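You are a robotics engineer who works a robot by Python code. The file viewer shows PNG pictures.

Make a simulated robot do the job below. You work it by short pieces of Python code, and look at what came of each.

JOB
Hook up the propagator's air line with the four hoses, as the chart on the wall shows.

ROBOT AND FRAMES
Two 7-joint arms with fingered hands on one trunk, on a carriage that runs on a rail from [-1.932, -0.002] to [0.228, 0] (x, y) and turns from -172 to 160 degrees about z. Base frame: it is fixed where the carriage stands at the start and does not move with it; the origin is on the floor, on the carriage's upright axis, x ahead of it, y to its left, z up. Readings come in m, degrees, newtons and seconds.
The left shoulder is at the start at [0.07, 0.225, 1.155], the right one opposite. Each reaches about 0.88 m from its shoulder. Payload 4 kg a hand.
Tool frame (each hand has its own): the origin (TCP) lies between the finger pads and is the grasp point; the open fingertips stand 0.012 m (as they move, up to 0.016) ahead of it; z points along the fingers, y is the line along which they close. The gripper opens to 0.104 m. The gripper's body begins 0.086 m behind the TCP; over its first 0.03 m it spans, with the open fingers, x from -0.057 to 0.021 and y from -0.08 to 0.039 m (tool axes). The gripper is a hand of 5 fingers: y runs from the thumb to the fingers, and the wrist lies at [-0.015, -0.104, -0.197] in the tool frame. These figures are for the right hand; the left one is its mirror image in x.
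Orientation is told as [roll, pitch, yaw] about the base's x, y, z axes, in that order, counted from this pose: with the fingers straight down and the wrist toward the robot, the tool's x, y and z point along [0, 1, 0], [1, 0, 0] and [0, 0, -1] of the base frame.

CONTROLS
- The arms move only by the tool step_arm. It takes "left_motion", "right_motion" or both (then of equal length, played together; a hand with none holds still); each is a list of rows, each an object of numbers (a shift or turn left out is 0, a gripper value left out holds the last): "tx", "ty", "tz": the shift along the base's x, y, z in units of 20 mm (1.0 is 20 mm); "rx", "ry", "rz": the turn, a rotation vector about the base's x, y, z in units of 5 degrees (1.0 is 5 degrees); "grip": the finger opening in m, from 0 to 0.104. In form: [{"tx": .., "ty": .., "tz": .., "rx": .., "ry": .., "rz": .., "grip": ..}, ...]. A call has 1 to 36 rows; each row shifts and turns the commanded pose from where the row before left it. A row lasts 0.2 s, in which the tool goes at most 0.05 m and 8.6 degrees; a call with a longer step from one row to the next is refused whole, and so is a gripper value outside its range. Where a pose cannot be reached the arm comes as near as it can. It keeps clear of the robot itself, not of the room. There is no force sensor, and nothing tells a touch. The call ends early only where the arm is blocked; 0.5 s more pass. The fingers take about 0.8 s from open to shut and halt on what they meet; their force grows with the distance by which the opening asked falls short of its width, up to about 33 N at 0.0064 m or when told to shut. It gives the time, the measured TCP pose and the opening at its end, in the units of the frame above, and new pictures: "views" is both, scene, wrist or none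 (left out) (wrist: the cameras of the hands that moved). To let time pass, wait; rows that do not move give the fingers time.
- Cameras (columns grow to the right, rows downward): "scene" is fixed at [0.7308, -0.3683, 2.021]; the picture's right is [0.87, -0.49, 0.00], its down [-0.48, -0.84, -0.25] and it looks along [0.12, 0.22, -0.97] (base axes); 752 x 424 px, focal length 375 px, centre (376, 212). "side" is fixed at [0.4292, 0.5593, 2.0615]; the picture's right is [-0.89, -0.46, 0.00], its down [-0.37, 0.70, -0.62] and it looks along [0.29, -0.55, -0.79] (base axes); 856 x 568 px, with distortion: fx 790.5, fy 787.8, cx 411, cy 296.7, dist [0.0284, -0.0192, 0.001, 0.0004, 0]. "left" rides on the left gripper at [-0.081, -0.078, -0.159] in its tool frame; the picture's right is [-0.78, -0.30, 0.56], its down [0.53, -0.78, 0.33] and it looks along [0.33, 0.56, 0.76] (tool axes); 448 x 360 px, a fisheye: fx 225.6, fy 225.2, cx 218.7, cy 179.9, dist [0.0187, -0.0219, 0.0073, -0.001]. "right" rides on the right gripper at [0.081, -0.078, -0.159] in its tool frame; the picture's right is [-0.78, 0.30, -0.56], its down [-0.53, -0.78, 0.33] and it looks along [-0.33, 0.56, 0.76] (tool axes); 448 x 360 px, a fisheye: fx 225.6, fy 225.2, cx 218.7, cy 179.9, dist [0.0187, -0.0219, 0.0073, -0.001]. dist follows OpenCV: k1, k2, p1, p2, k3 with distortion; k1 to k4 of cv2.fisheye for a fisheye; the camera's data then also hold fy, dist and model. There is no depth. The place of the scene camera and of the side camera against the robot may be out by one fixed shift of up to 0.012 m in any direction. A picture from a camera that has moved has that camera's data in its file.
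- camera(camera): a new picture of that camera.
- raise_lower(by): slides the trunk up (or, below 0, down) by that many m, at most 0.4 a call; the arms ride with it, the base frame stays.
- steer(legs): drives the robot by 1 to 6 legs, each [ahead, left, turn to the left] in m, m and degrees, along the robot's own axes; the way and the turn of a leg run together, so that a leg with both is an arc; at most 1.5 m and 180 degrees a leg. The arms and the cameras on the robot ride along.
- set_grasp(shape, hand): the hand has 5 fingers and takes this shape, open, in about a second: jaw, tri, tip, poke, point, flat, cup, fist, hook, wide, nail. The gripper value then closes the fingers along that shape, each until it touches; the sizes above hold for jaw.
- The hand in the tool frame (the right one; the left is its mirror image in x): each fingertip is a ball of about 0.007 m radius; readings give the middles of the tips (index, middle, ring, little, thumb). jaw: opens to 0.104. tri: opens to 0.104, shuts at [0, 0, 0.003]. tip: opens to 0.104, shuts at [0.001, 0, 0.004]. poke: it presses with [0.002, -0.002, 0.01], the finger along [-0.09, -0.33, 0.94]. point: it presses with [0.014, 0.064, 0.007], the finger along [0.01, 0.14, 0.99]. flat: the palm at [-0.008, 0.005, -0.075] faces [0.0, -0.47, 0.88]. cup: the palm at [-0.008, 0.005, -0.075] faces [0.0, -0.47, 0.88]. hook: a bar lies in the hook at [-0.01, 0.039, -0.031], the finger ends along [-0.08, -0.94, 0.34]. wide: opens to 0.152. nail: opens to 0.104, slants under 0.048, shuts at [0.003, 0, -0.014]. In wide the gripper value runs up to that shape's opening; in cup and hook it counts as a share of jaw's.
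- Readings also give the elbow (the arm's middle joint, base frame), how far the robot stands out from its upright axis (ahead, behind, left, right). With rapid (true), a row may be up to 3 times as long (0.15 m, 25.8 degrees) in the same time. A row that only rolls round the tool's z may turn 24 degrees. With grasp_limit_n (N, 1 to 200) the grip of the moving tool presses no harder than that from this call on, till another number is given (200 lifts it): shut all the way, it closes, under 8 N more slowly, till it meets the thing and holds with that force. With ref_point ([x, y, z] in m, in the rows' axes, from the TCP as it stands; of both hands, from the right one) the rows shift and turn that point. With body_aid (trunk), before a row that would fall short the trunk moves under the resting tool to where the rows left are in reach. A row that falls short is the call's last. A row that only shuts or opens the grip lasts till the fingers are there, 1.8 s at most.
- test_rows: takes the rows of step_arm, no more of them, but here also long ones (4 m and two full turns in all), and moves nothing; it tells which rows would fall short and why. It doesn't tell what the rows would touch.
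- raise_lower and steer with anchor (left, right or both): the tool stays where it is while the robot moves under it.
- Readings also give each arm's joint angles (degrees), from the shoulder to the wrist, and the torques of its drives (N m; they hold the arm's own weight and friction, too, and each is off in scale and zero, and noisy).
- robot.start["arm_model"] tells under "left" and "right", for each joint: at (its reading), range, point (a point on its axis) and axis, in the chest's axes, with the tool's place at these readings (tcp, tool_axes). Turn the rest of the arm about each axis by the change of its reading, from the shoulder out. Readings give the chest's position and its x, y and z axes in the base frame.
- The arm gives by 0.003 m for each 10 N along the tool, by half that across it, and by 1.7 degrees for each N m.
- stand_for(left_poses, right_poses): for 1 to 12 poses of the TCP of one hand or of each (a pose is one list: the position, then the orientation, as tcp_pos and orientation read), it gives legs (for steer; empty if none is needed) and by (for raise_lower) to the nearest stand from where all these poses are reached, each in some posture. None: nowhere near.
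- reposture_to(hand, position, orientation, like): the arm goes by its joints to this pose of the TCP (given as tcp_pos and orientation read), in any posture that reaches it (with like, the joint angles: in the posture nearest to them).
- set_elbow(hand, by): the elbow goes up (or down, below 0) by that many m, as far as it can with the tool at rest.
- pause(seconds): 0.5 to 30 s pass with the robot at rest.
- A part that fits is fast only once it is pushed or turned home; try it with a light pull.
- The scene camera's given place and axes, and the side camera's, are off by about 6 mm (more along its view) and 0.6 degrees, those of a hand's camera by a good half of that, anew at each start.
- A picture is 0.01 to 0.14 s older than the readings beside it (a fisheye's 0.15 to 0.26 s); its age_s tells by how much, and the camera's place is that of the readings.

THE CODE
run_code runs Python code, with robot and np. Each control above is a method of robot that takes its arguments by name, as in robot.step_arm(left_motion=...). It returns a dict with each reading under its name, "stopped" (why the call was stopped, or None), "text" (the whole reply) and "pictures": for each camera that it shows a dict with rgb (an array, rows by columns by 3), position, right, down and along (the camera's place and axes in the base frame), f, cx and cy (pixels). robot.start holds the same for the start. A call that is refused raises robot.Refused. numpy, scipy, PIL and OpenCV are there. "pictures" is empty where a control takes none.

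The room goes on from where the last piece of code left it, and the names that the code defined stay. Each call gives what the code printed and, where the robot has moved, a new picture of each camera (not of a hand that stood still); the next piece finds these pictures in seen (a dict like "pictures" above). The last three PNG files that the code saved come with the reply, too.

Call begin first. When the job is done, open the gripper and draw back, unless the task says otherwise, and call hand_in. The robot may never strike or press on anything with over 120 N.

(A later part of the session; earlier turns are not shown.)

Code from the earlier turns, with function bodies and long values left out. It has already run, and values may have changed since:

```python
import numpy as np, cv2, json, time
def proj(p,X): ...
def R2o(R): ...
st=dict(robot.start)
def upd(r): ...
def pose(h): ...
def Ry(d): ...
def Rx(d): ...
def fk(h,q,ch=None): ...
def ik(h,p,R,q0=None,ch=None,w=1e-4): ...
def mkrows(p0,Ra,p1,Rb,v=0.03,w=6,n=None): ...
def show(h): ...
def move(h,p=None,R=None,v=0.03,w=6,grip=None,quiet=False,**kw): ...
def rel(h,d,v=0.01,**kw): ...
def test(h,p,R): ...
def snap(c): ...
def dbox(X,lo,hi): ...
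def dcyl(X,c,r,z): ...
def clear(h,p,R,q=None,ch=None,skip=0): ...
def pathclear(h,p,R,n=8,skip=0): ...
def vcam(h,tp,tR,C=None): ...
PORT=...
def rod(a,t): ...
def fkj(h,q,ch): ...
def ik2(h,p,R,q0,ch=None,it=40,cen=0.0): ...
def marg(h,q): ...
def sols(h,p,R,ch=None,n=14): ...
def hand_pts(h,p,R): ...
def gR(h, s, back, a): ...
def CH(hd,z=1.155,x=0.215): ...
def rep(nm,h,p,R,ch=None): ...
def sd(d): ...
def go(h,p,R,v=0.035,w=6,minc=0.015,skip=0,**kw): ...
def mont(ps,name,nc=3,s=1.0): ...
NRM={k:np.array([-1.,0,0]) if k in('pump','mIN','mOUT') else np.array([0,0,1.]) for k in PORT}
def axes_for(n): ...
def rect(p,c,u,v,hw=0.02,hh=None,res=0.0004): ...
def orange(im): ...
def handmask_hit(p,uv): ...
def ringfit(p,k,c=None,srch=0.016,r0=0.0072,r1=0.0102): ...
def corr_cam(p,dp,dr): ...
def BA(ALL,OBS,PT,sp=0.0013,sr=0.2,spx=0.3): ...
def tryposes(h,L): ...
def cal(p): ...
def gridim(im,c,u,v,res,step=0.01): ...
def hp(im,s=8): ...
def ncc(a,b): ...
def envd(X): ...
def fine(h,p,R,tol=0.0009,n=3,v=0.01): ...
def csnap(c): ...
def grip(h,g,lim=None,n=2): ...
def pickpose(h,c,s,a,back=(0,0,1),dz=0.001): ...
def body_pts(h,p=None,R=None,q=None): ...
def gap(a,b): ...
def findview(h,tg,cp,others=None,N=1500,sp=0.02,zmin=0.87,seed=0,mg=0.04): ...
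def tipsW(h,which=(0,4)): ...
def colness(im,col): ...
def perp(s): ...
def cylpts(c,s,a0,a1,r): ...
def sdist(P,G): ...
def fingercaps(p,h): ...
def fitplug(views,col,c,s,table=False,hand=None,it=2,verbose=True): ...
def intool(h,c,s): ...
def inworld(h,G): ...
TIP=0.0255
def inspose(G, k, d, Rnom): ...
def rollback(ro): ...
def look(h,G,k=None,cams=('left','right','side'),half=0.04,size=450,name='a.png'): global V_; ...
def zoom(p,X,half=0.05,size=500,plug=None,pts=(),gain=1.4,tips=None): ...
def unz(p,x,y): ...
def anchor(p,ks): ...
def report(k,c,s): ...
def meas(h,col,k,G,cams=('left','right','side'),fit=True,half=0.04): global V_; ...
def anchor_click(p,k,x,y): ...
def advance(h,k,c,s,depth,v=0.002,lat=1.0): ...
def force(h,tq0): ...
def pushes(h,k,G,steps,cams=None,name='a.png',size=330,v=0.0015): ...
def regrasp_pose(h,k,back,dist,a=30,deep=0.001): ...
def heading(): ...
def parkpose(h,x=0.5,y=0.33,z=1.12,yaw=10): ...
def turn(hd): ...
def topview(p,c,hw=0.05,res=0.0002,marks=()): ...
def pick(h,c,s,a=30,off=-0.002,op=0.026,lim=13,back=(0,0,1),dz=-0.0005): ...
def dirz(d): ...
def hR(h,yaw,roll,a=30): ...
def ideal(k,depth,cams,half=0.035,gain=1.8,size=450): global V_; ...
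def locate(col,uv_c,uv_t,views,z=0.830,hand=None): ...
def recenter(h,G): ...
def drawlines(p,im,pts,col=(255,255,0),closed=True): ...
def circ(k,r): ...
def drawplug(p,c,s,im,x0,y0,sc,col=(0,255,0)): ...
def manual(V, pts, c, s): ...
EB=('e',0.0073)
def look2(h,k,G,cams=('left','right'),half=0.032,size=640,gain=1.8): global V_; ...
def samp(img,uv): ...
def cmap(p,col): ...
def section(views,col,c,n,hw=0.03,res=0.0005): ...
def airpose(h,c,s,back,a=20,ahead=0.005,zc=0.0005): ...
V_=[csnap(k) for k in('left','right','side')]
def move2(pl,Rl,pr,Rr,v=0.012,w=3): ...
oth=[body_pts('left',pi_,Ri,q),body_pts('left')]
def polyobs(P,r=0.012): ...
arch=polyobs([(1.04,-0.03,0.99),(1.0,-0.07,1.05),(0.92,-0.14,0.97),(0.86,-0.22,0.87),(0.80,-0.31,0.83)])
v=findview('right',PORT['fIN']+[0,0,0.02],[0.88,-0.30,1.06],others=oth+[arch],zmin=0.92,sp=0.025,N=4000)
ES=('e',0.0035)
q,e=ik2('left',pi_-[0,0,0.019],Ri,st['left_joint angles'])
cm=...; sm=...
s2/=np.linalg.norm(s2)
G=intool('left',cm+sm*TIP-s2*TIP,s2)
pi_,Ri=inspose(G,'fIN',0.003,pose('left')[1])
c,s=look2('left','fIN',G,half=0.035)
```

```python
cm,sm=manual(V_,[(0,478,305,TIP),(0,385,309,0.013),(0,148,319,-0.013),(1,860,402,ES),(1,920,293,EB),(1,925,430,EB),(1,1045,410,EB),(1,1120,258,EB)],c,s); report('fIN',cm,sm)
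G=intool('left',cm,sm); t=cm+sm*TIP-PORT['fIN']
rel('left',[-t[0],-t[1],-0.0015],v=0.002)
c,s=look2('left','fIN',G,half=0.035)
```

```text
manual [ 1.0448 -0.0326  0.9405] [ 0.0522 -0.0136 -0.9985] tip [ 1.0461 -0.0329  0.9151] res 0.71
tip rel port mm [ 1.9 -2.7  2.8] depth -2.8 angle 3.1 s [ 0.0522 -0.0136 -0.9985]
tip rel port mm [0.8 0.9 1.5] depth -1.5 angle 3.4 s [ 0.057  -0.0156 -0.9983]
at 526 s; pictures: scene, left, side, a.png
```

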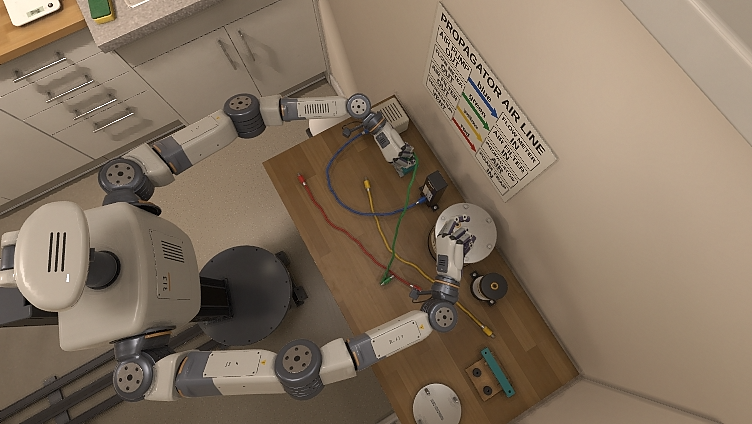

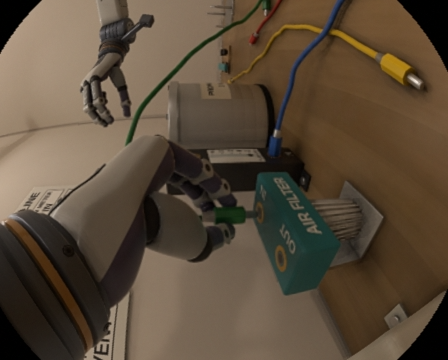

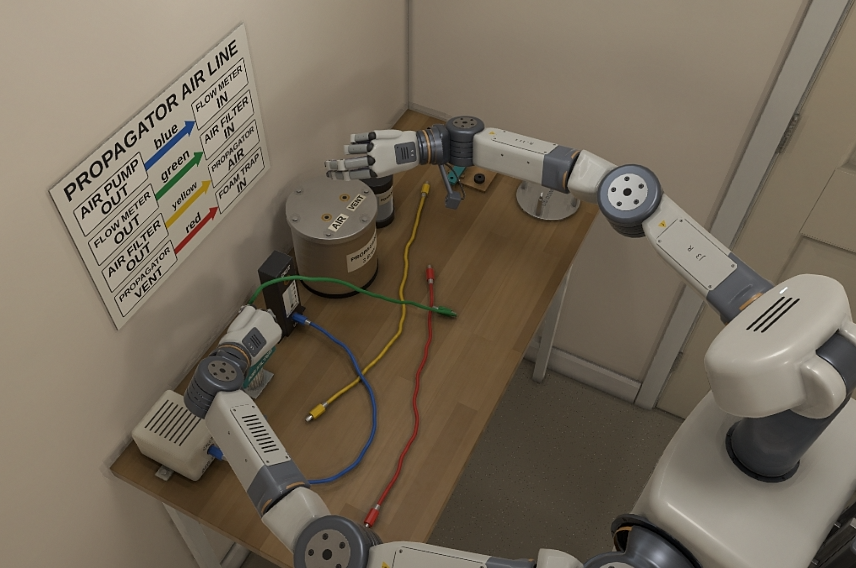

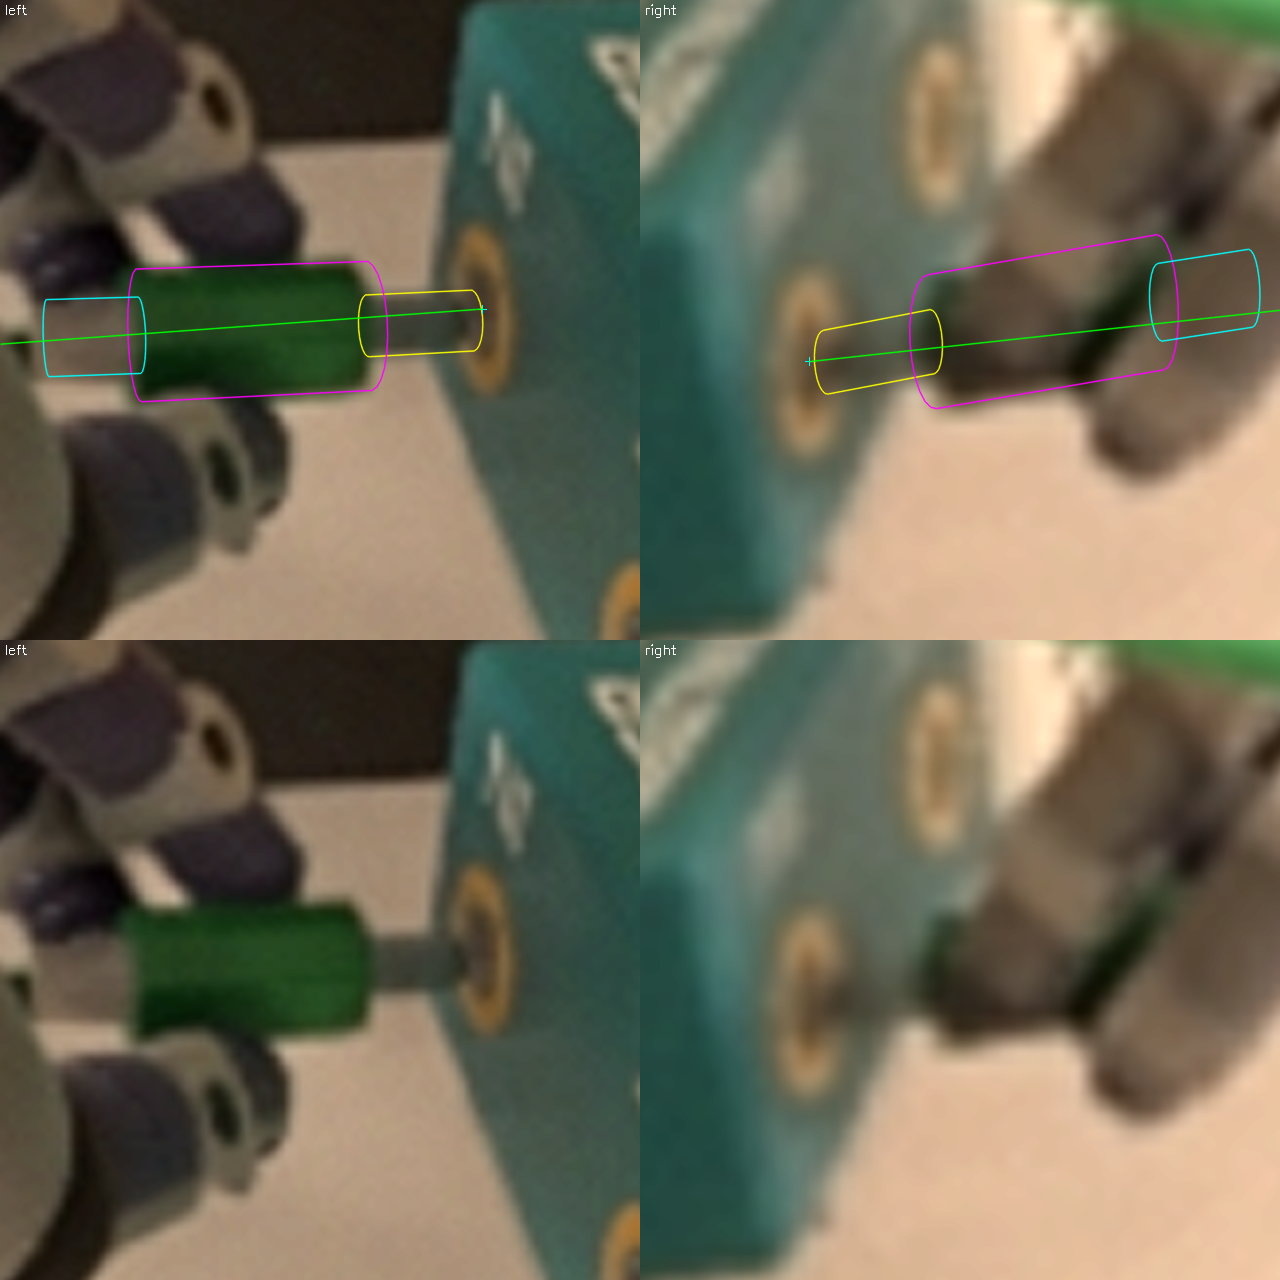

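```python
def imdir(p,X,k):
    # world direction across the port axis that shows as 'down/right' of the axis in this picture
    n=-NRM[k]; d=np.cross(n,X-p['position']); d/=np.linalg.norm(d); e=proj(p,X+d*0.001)-proj(p,X)
    return d*np.sign(e[np.argmax(np.abs(e))])
dl=imdir(V_[0],PORT['fIN'],'fIN'); print(dl)
pushes('left','fIN',G,[np.array([0,0,-0.002])-dl*0.0007,0.003,0.003,0.002])
```

```text
[ 0.763   0.6464 -0.    ]
step [-0.0005 -0.0005 -0.002 ] nominal tip [-0.7  0.6  0.9] F [-0.5  1.2  0.1] open 0.0073 [-0.0105, 0.0104, 0.0035] [0.0023, -0.0105, 0.0028]
step 0.003 nominal tip [-1.4 -0.6 -3.7] F [ 0.2  0.7 -1.1] open 0.0074 [-0.0099, 0.0116, 0.0052] [0.0014, -0.0117, 0.0022]
step 0.003 nominal tip [-1.4  0.3 -5.3] F [-1.2  2.7 -2.7] open 0.007 [-0.0096, 0.0119, 0.005] [0.0016, -0.0089, 0.0029]
step 0.002 nominal tip [-1.7 -0.8 -6.3] F [ 1.4  1.8 -4.6] open 0.0065 [-0.0105, 0.0113, 0.0044] [0.0016, -0.0089, 0.0029]
at 529 s; pictures: scene, left, side, a.png
```

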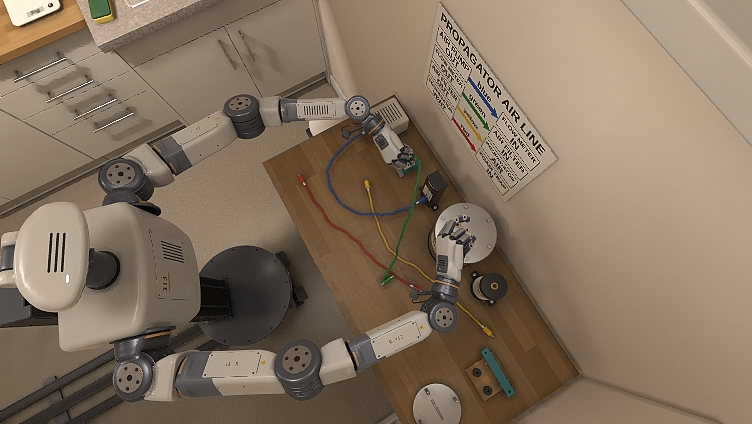

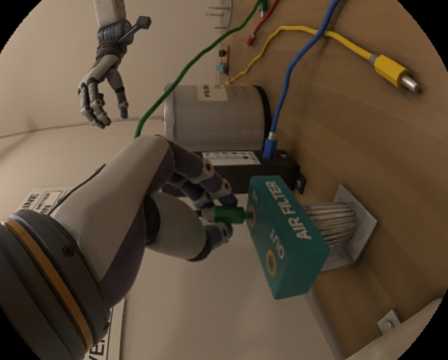

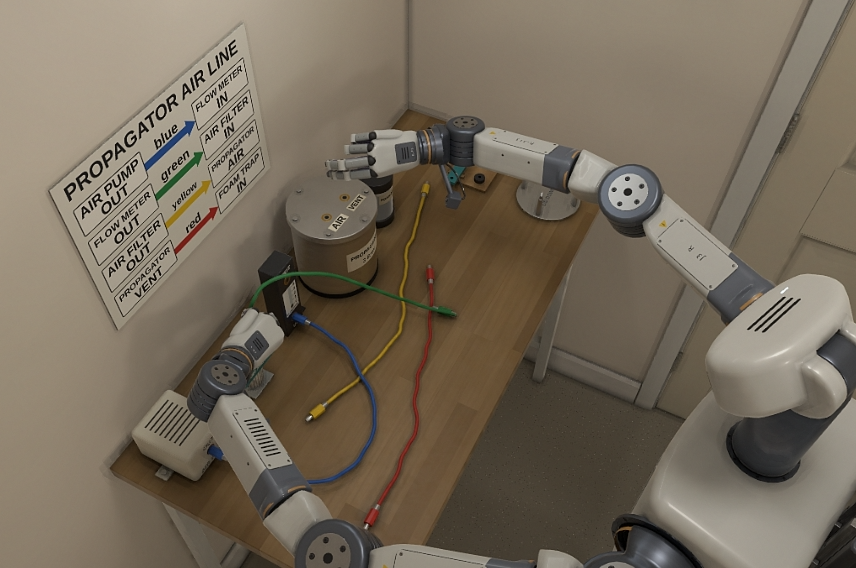

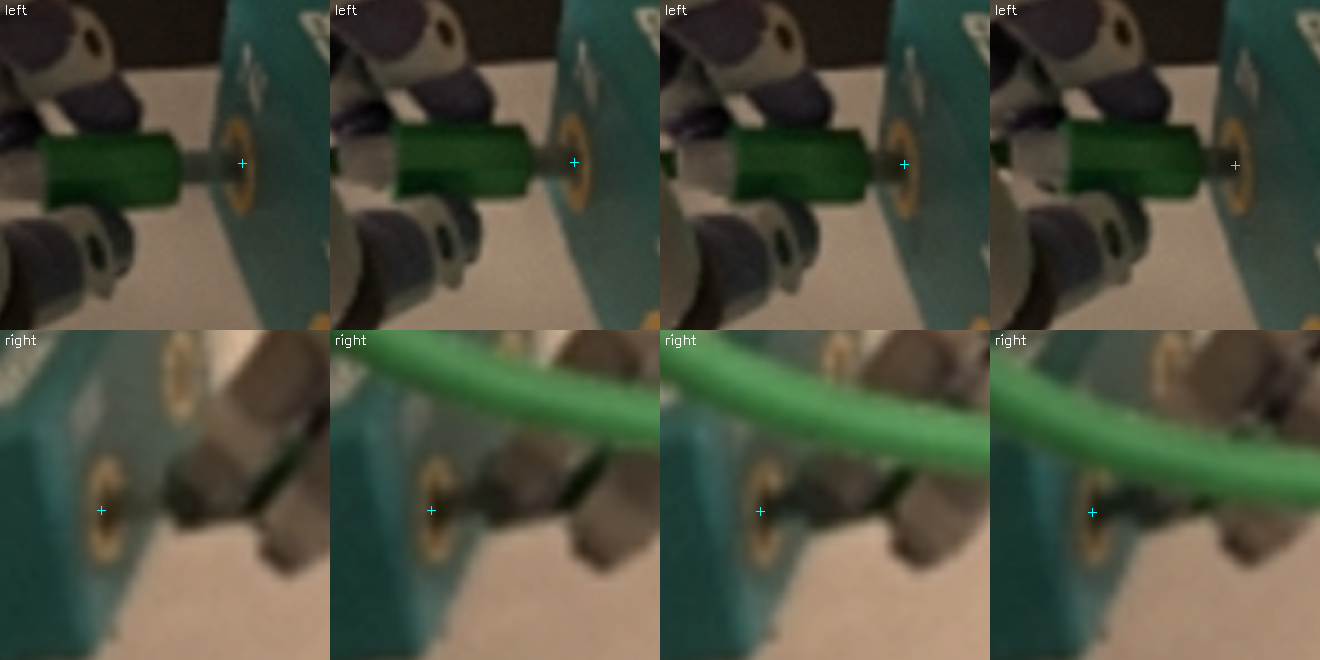

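```python
def ideal(k,depth,cams,half=0.035,gain=1.8,size=450):
    global V_
    n=-NRM[k]; c0=PORT[k]+n*(depth-TIP); V_=[csnap(c) for c in cams]; ims=[]
    for p in V_:
        ims.append(zoom(p,c0,half,size,(c0,n),[PORT[k]],gain=gain))
    mont(ims+[zoom(p,c0,half,size,gain=gain) for p in V_],'a.png',len(V_)); return c0,n
c0,n=ideal('fIN',0.006,('left','right','scene'))
print(np.array(tipsW('left',(0,1,4)))-PORT['fIN'])
```

```text
[[-0.0096 -0.0096  0.0183]
 [ 0.0022 -0.0088  0.0339]
 [ 0.0049  0.0078  0.0248]]
at 529 s; pictures: a.png
```

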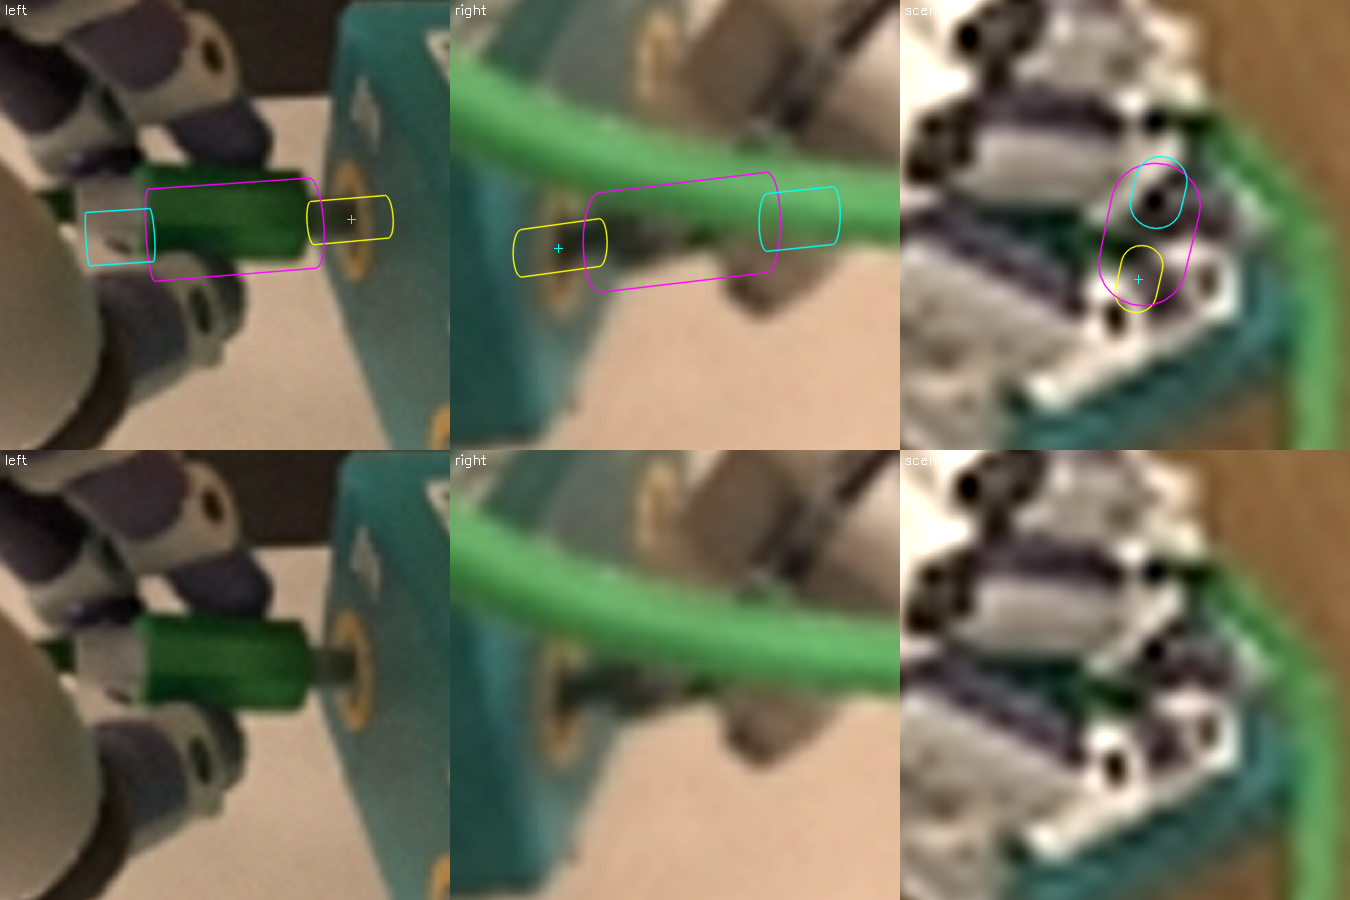

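```python
pushes('left','fIN',G,[np.array([0.002,-0.0005,0.001]),np.array([0.002,-0.0005,0])],name='b.png')
c0,n=ideal('fIN',0.007,('left','right','scene'))
print(np.array(tipsW('left',(0,1,4)))-PORT['fIN'])
```

```text
step [ 0.002  -0.0005  0.001 ] nominal tip [-1.5 -0.4 -7.2] F [ 1.4 -0.   1.5] open 0.0065 [-0.0105, 0.0113, 0.0044] [0.0016, -0.0089, 0.0029]
step [ 0.002  -0.0005  0.    ] nominal tip [-0.6 -1.9 -6. ] F [ 2.1 -0.1  1.9] open 0.0065 [-0.0097, 0.0121, 0.0041] [0.0016, -0.0089, 0.0029]
[[-0.0085 -0.0115  0.0196]
 [ 0.0035 -0.01    0.0342]
 [ 0.0061  0.0066  0.0251]]
at 530 s; pictures: scene, side, b.png, a.png
```

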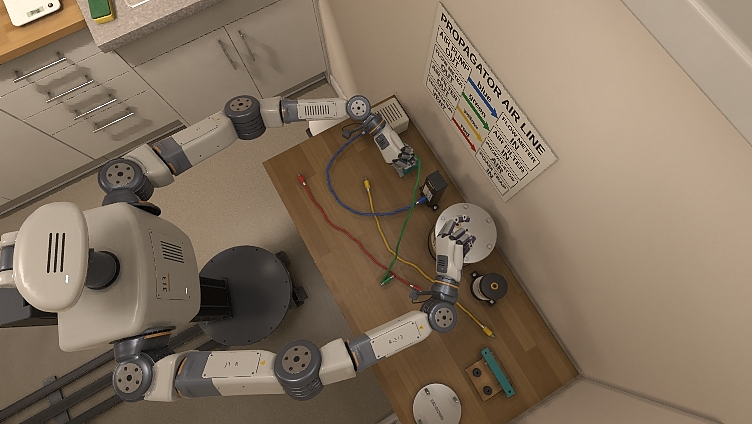

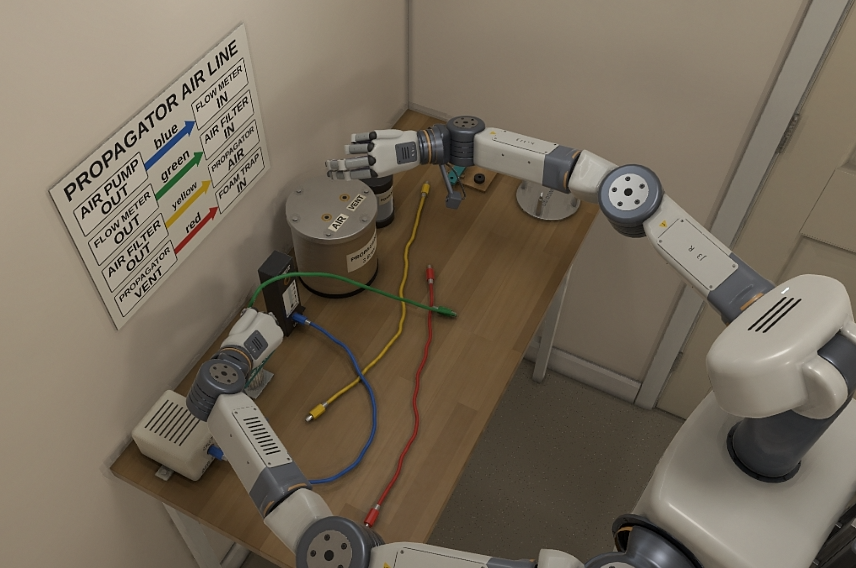

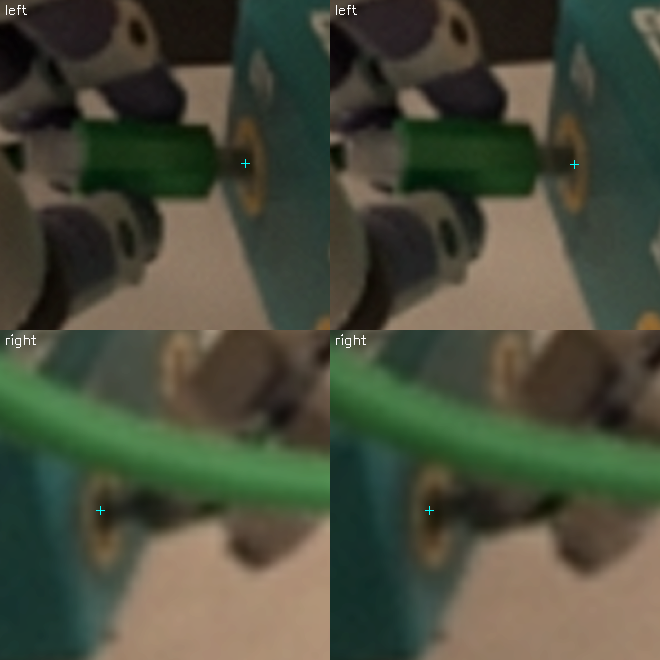

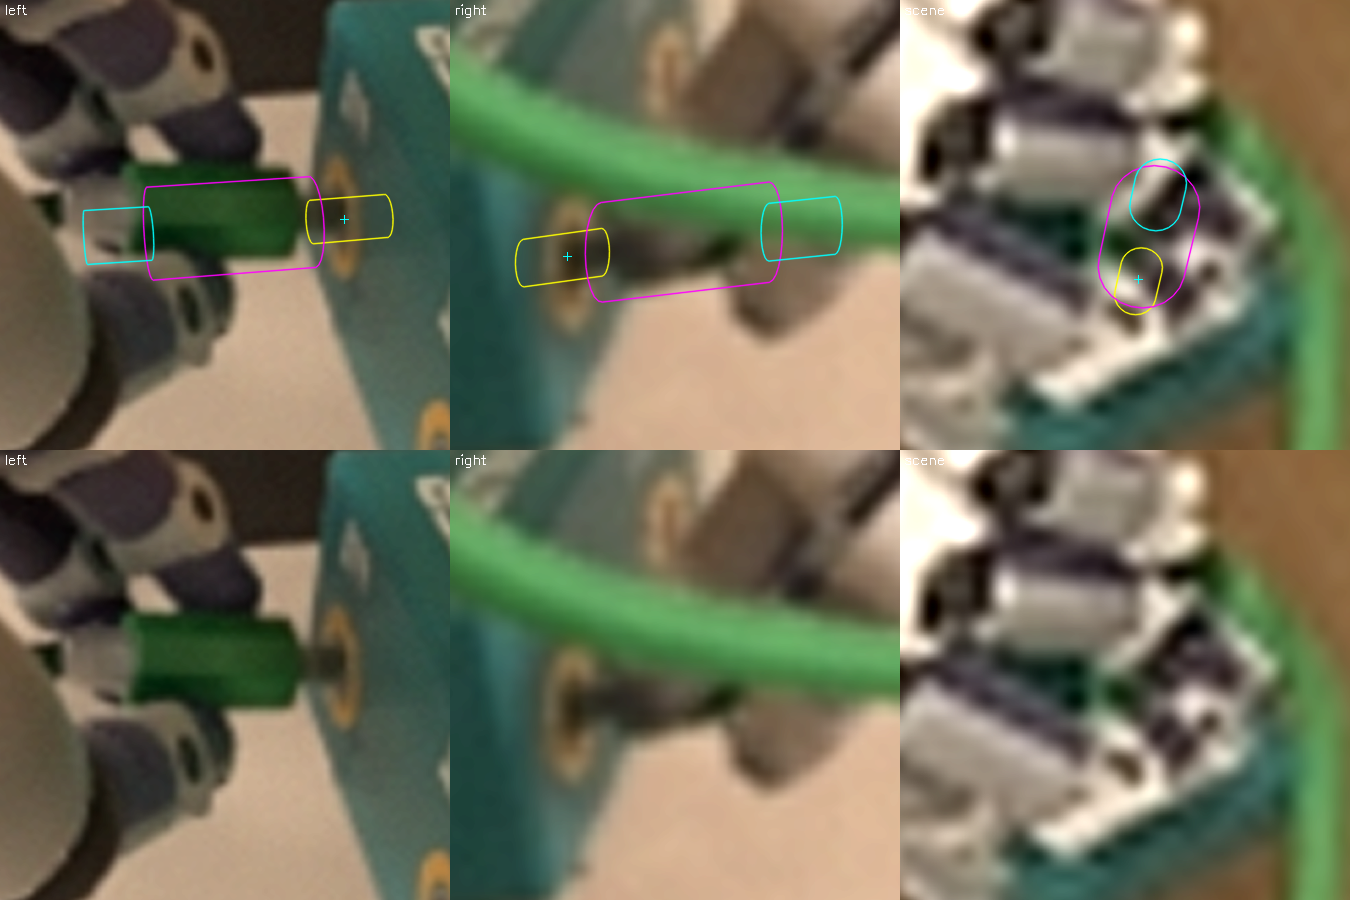

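```python
pushes('left','fIN',G,[np.array([0.002,0.001,0]),np.array([0.002,0.001,-0.0005])],name='b.png')
c0,n=ideal('fIN',0.007,('left','right','scene'))
print(np.array(tipsW('left',(0,1,4)))-PORT['fIN'])
```

```text
step [0.002 0.001 0.   ] nominal tip [ 1.6 -0.5 -5.4] F [ 2.2 -0.1 -0.7] open 0.0066 [-0.0105, 0.0122, 0.0045] [0.0016, -0.0094, 0.0016]
step [ 0.002   0.001  -0.0005] nominal tip [ 3.9 -0.3 -6.2] F [ 3.3 -0.6 -0.8] open 0.0065 [-0.0108, 0.0129, 0.0054] [0.001, -0.0088, 0.0024]
[[-0.0041 -0.0111  0.0178]
 [ 0.0079 -0.008   0.0336]
 [ 0.01    0.0082  0.0248]]
at 532 s; pictures: scene, left, side, b.png, a.png
```

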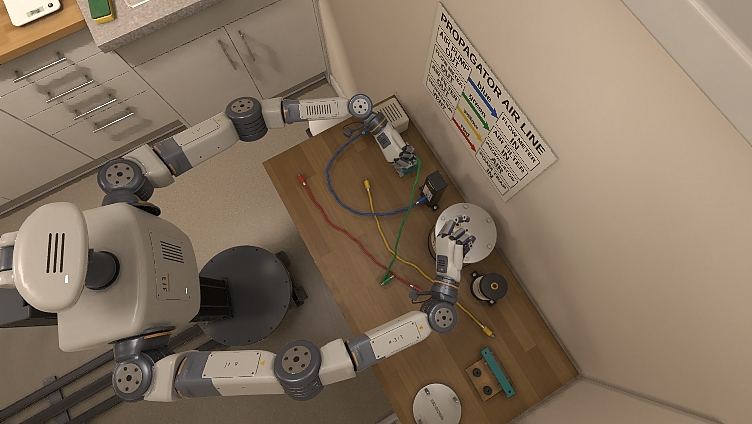

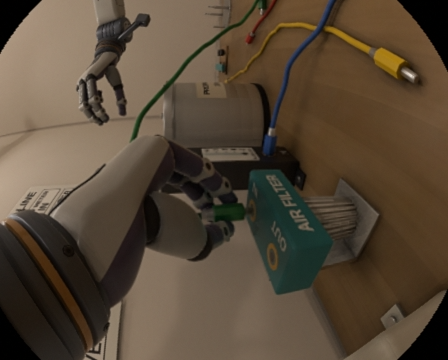

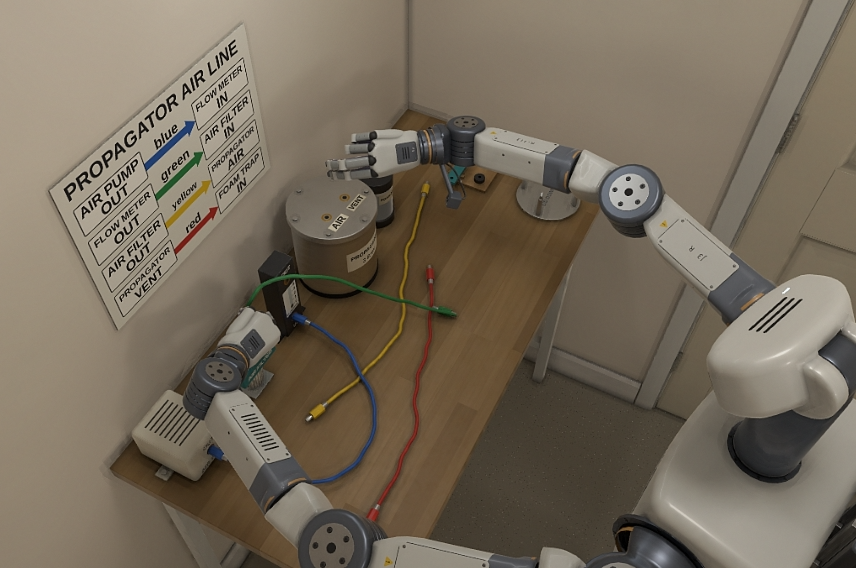

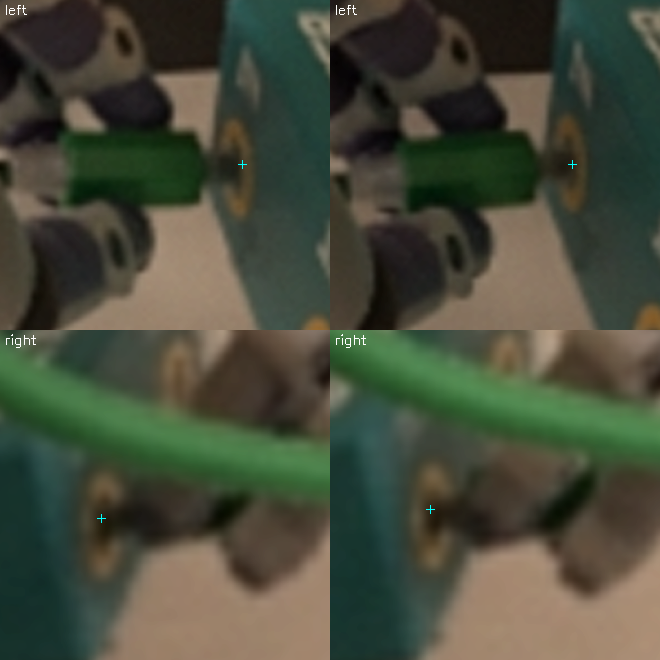

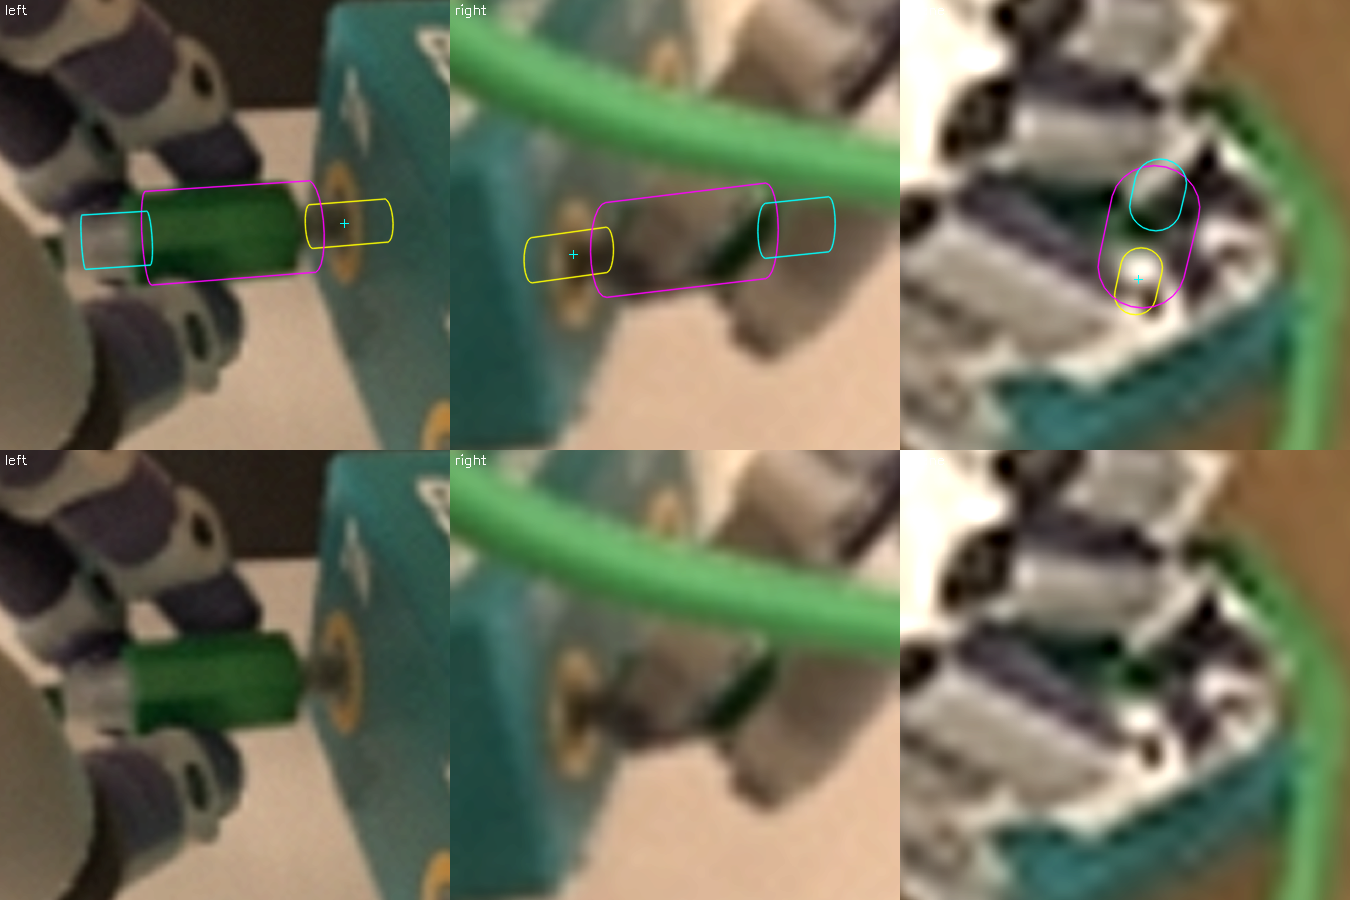

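```python
pushes('left','fIN',G,[np.array([0.0007,-0.0003,-0.002]),0.002,0.002],name='b.png')
c0,n=ideal('fIN',0.008,('left','right','scene'))
```

```text
step [ 0.0007 -0.0003 -0.002 ] nominal tip [ 3.7 -0.2 -8.2] F [-0.4  0.3  0.2] open 0.0065 [-0.0108, 0.0129, 0.0054] [0.0011, -0.0083, 0.0023]
step 0.002 nominal tip [ 4.2 -0.4 -8.6] F [ 0.4  0.1 -1.7] open 0.0065 [-0.0108, 0.0129, 0.0054] [0.0011, -0.0083, 0.0023]
step 0.002 nominal tip [  4.7  -0.7 -10. ] F [-1.3  0.3 -2.9] open 0.0065 [-0.0108, 0.0129, 0.0054] [0.0013, -0.0079, 0.0016]
at 534 s; pictures: scene, left, side, b.png, a.png
```

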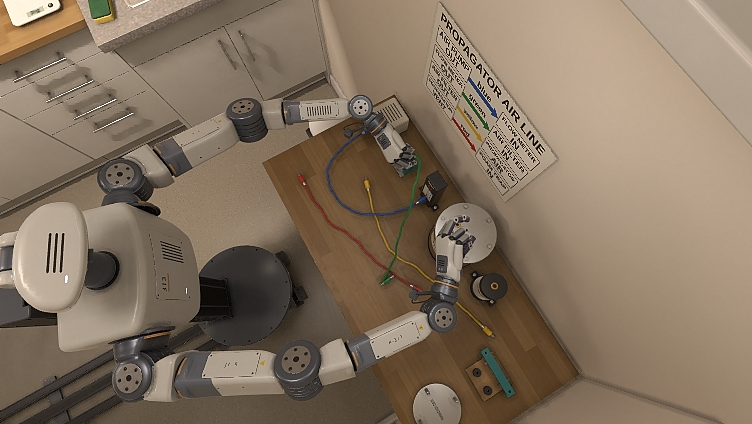

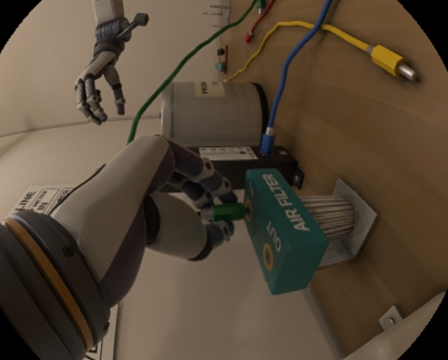

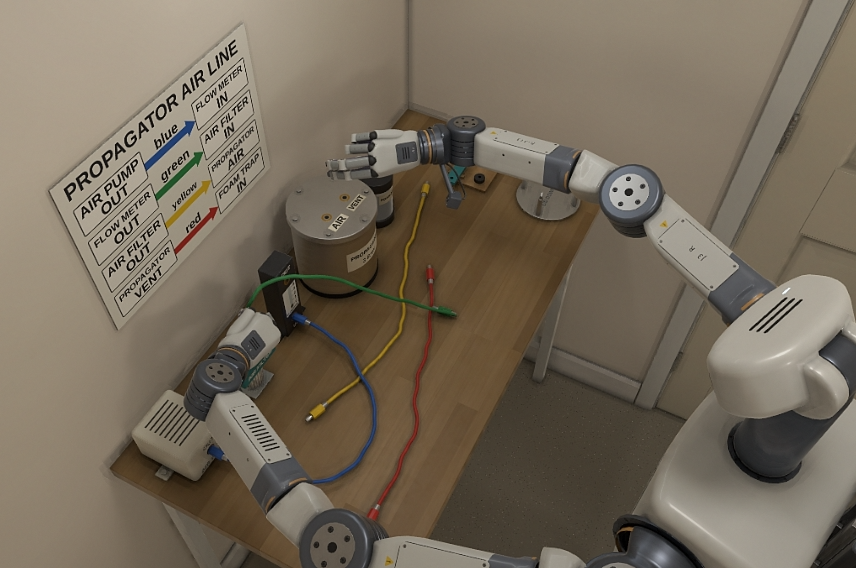

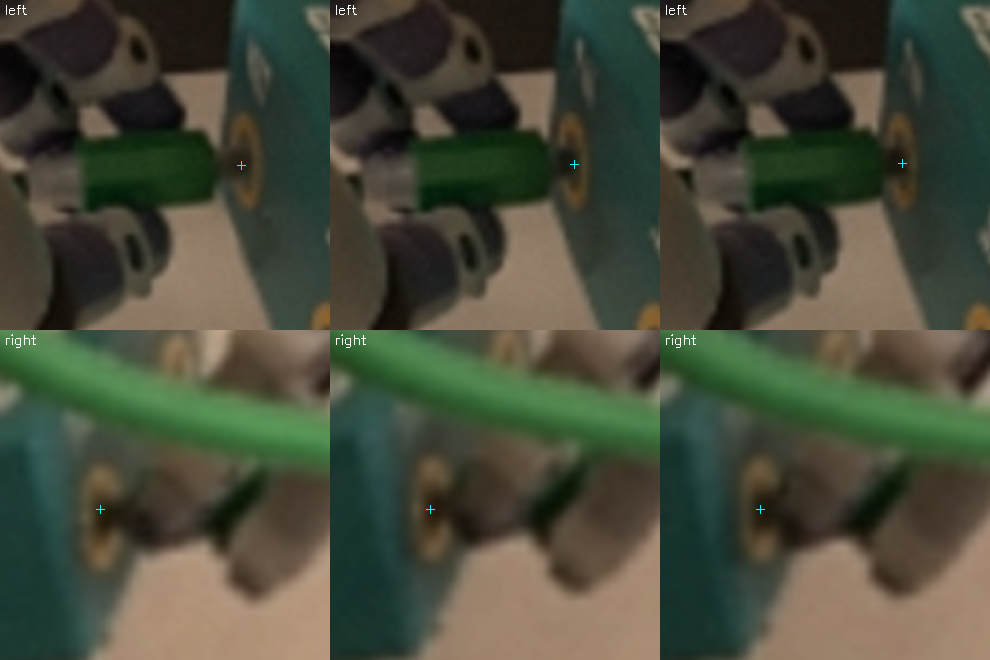

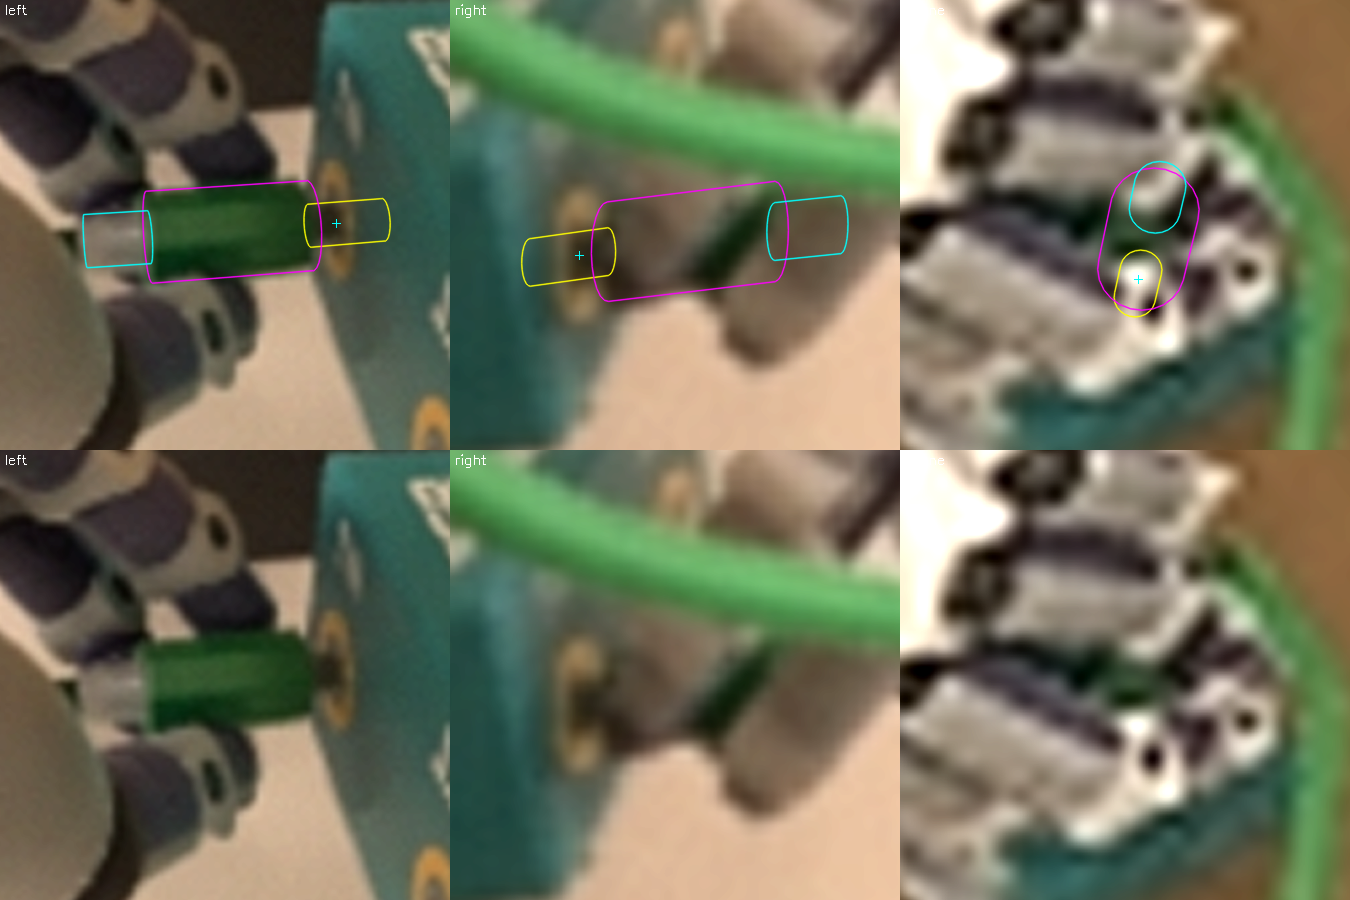

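```python
grip('left',0,lim=28)
pushes('left','fIN',G,[0.003,0.003,0.003,0.002],name='b.png')
c0,n=ideal('fIN',0.0125,('left','right','scene'))
```

```text
left opening 0.0028 tips [-0.0052, 0.0108, 0.0051] [0.0071, 0.0032, 0.0002] [0.0025, -0.0022, 0.0006]
step 0.003 nominal tip [  9.6  -0.9 -14.3] F [-0.  -0.6 -3.3] open 0.0033 [-0.0052, 0.0108, 0.0051] [0.0025, -0.0022, 0.0006]
step 0.003 nominal tip [  9.7  -0.6 -14.3] F [-1.8 -0.5 -5.8] open 0.0033 [-0.0052, 0.0108, 0.0051] [0.0027, -0.0023, 0.0001]
step 0.003 nominal tip [  9.9  -1.1 -14.8] F [-0.7 -1.1 -9.1] open 0.0029 [-0.0044, 0.0114, 0.0046] [0.0027, -0.0023, 0.0001]
step 0.002 nominal tip [  8.4  -1.8 -15.2] F [ -2.6  -0.5 -11.7] open 0.0031 [-0.0044, 0.0114, 0.0046] [0.0027, -0.0023, 0.0001]
at 537 s; pictures: scene, left, side, b.png, a.png
```

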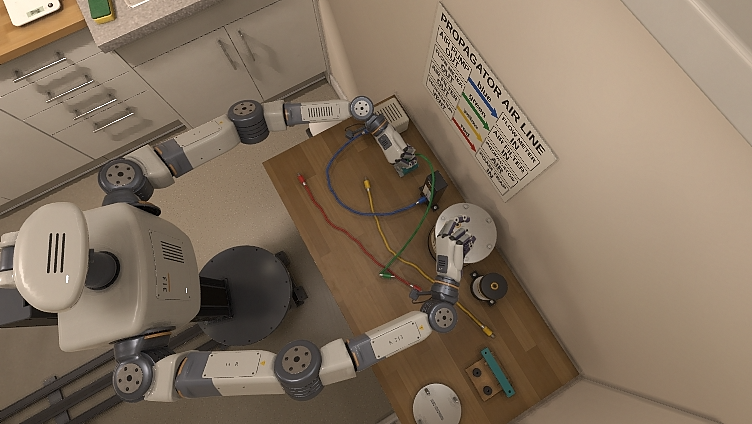

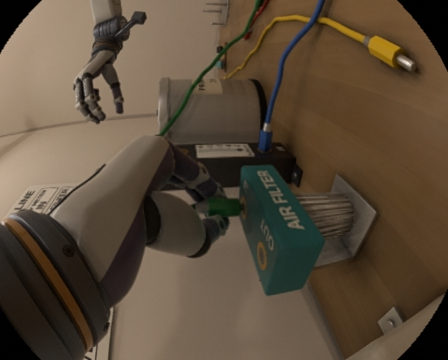

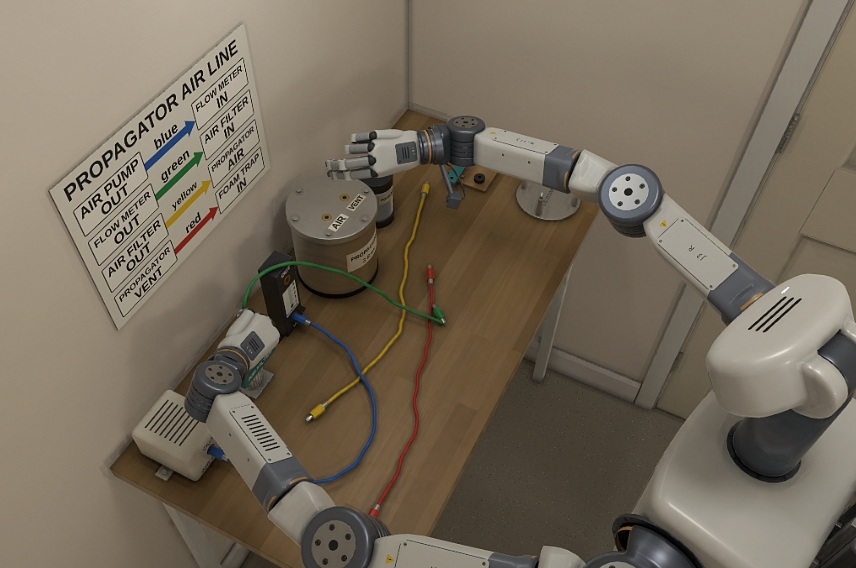

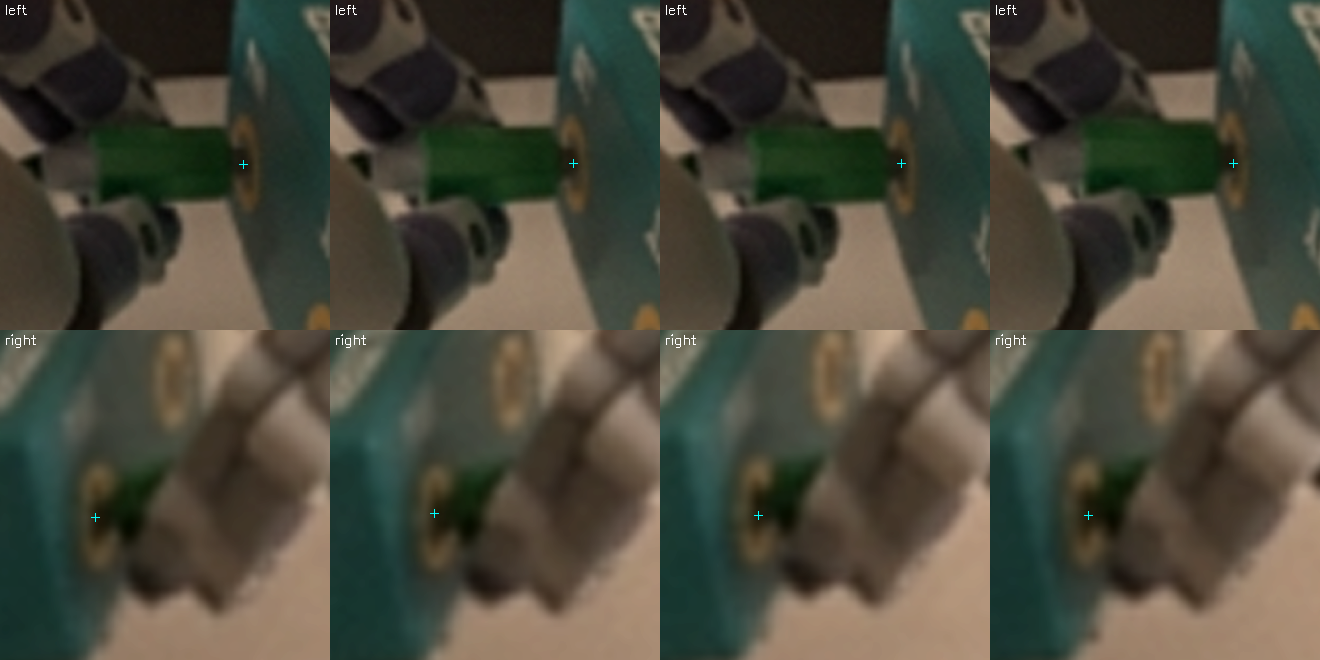

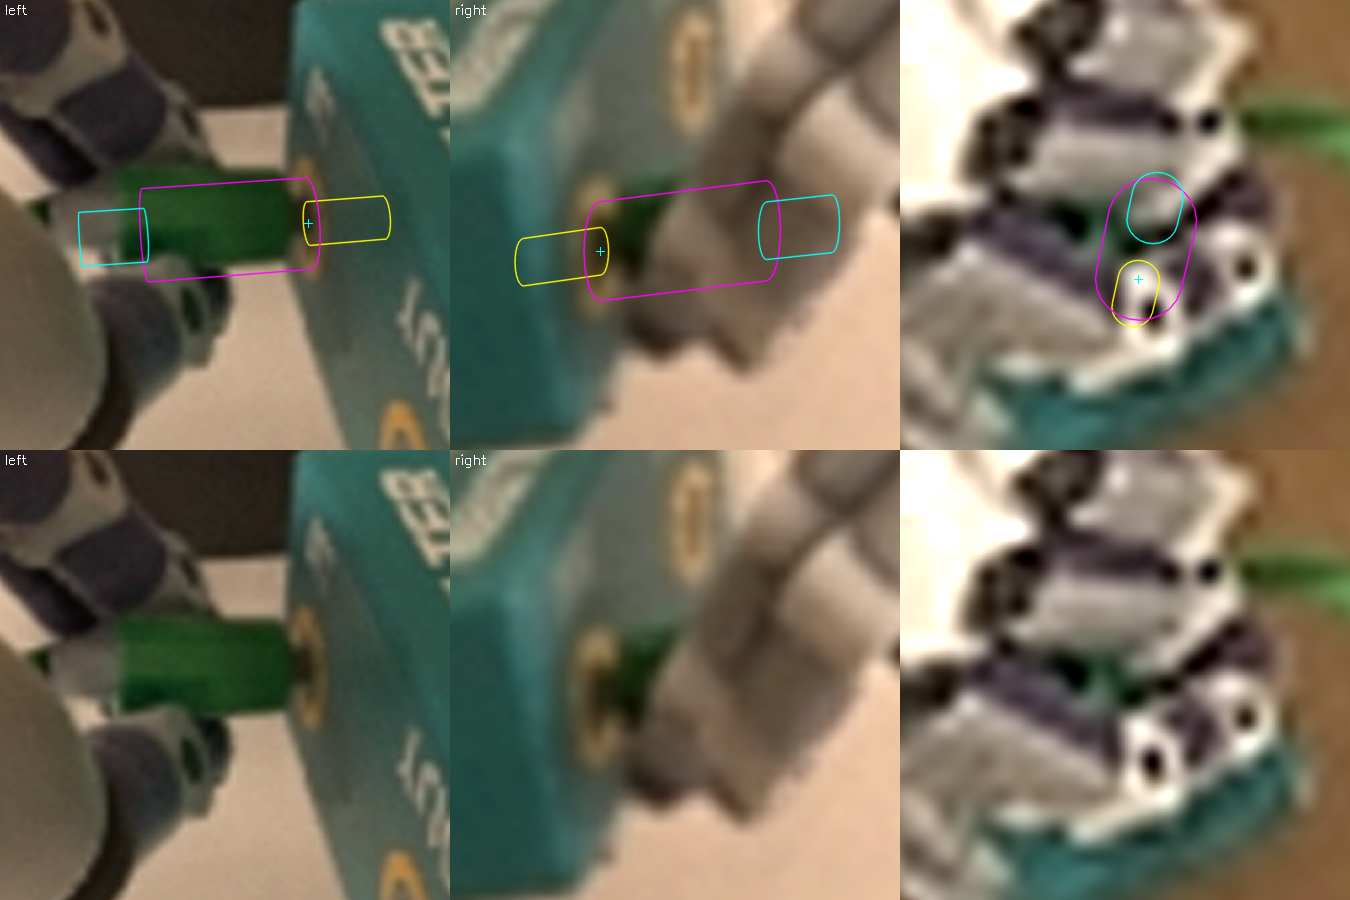

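```python
rel('left',[0,0,0.007],v=0.003)
grip('left',0.034,lim=12)
rel('left',[-0.004,0.002,0.006],v=0.004); show('left')
c0,n=ideal('fIN',0.009,('left','right','side'))
```

```text
left opening 0.0333 tips [-0.009, 0.0239, 0.0043] [0.0092, 0.0234, 0.0039] [0.0003, -0.0249, 0.0027]
left [ 1.0476 -0.0241  0.933 ] [49.0, -9.5, -112.7] open 0.0328 q [71.9, 28.8, -63.2, 43.1, 123.6, -50.5, -122.7] elb [0.6705, 0.2689, 1.0581] chest [0.2231, 0.0008, 1.1476]
at 541 s; pictures: scene, left, side, a.png
```

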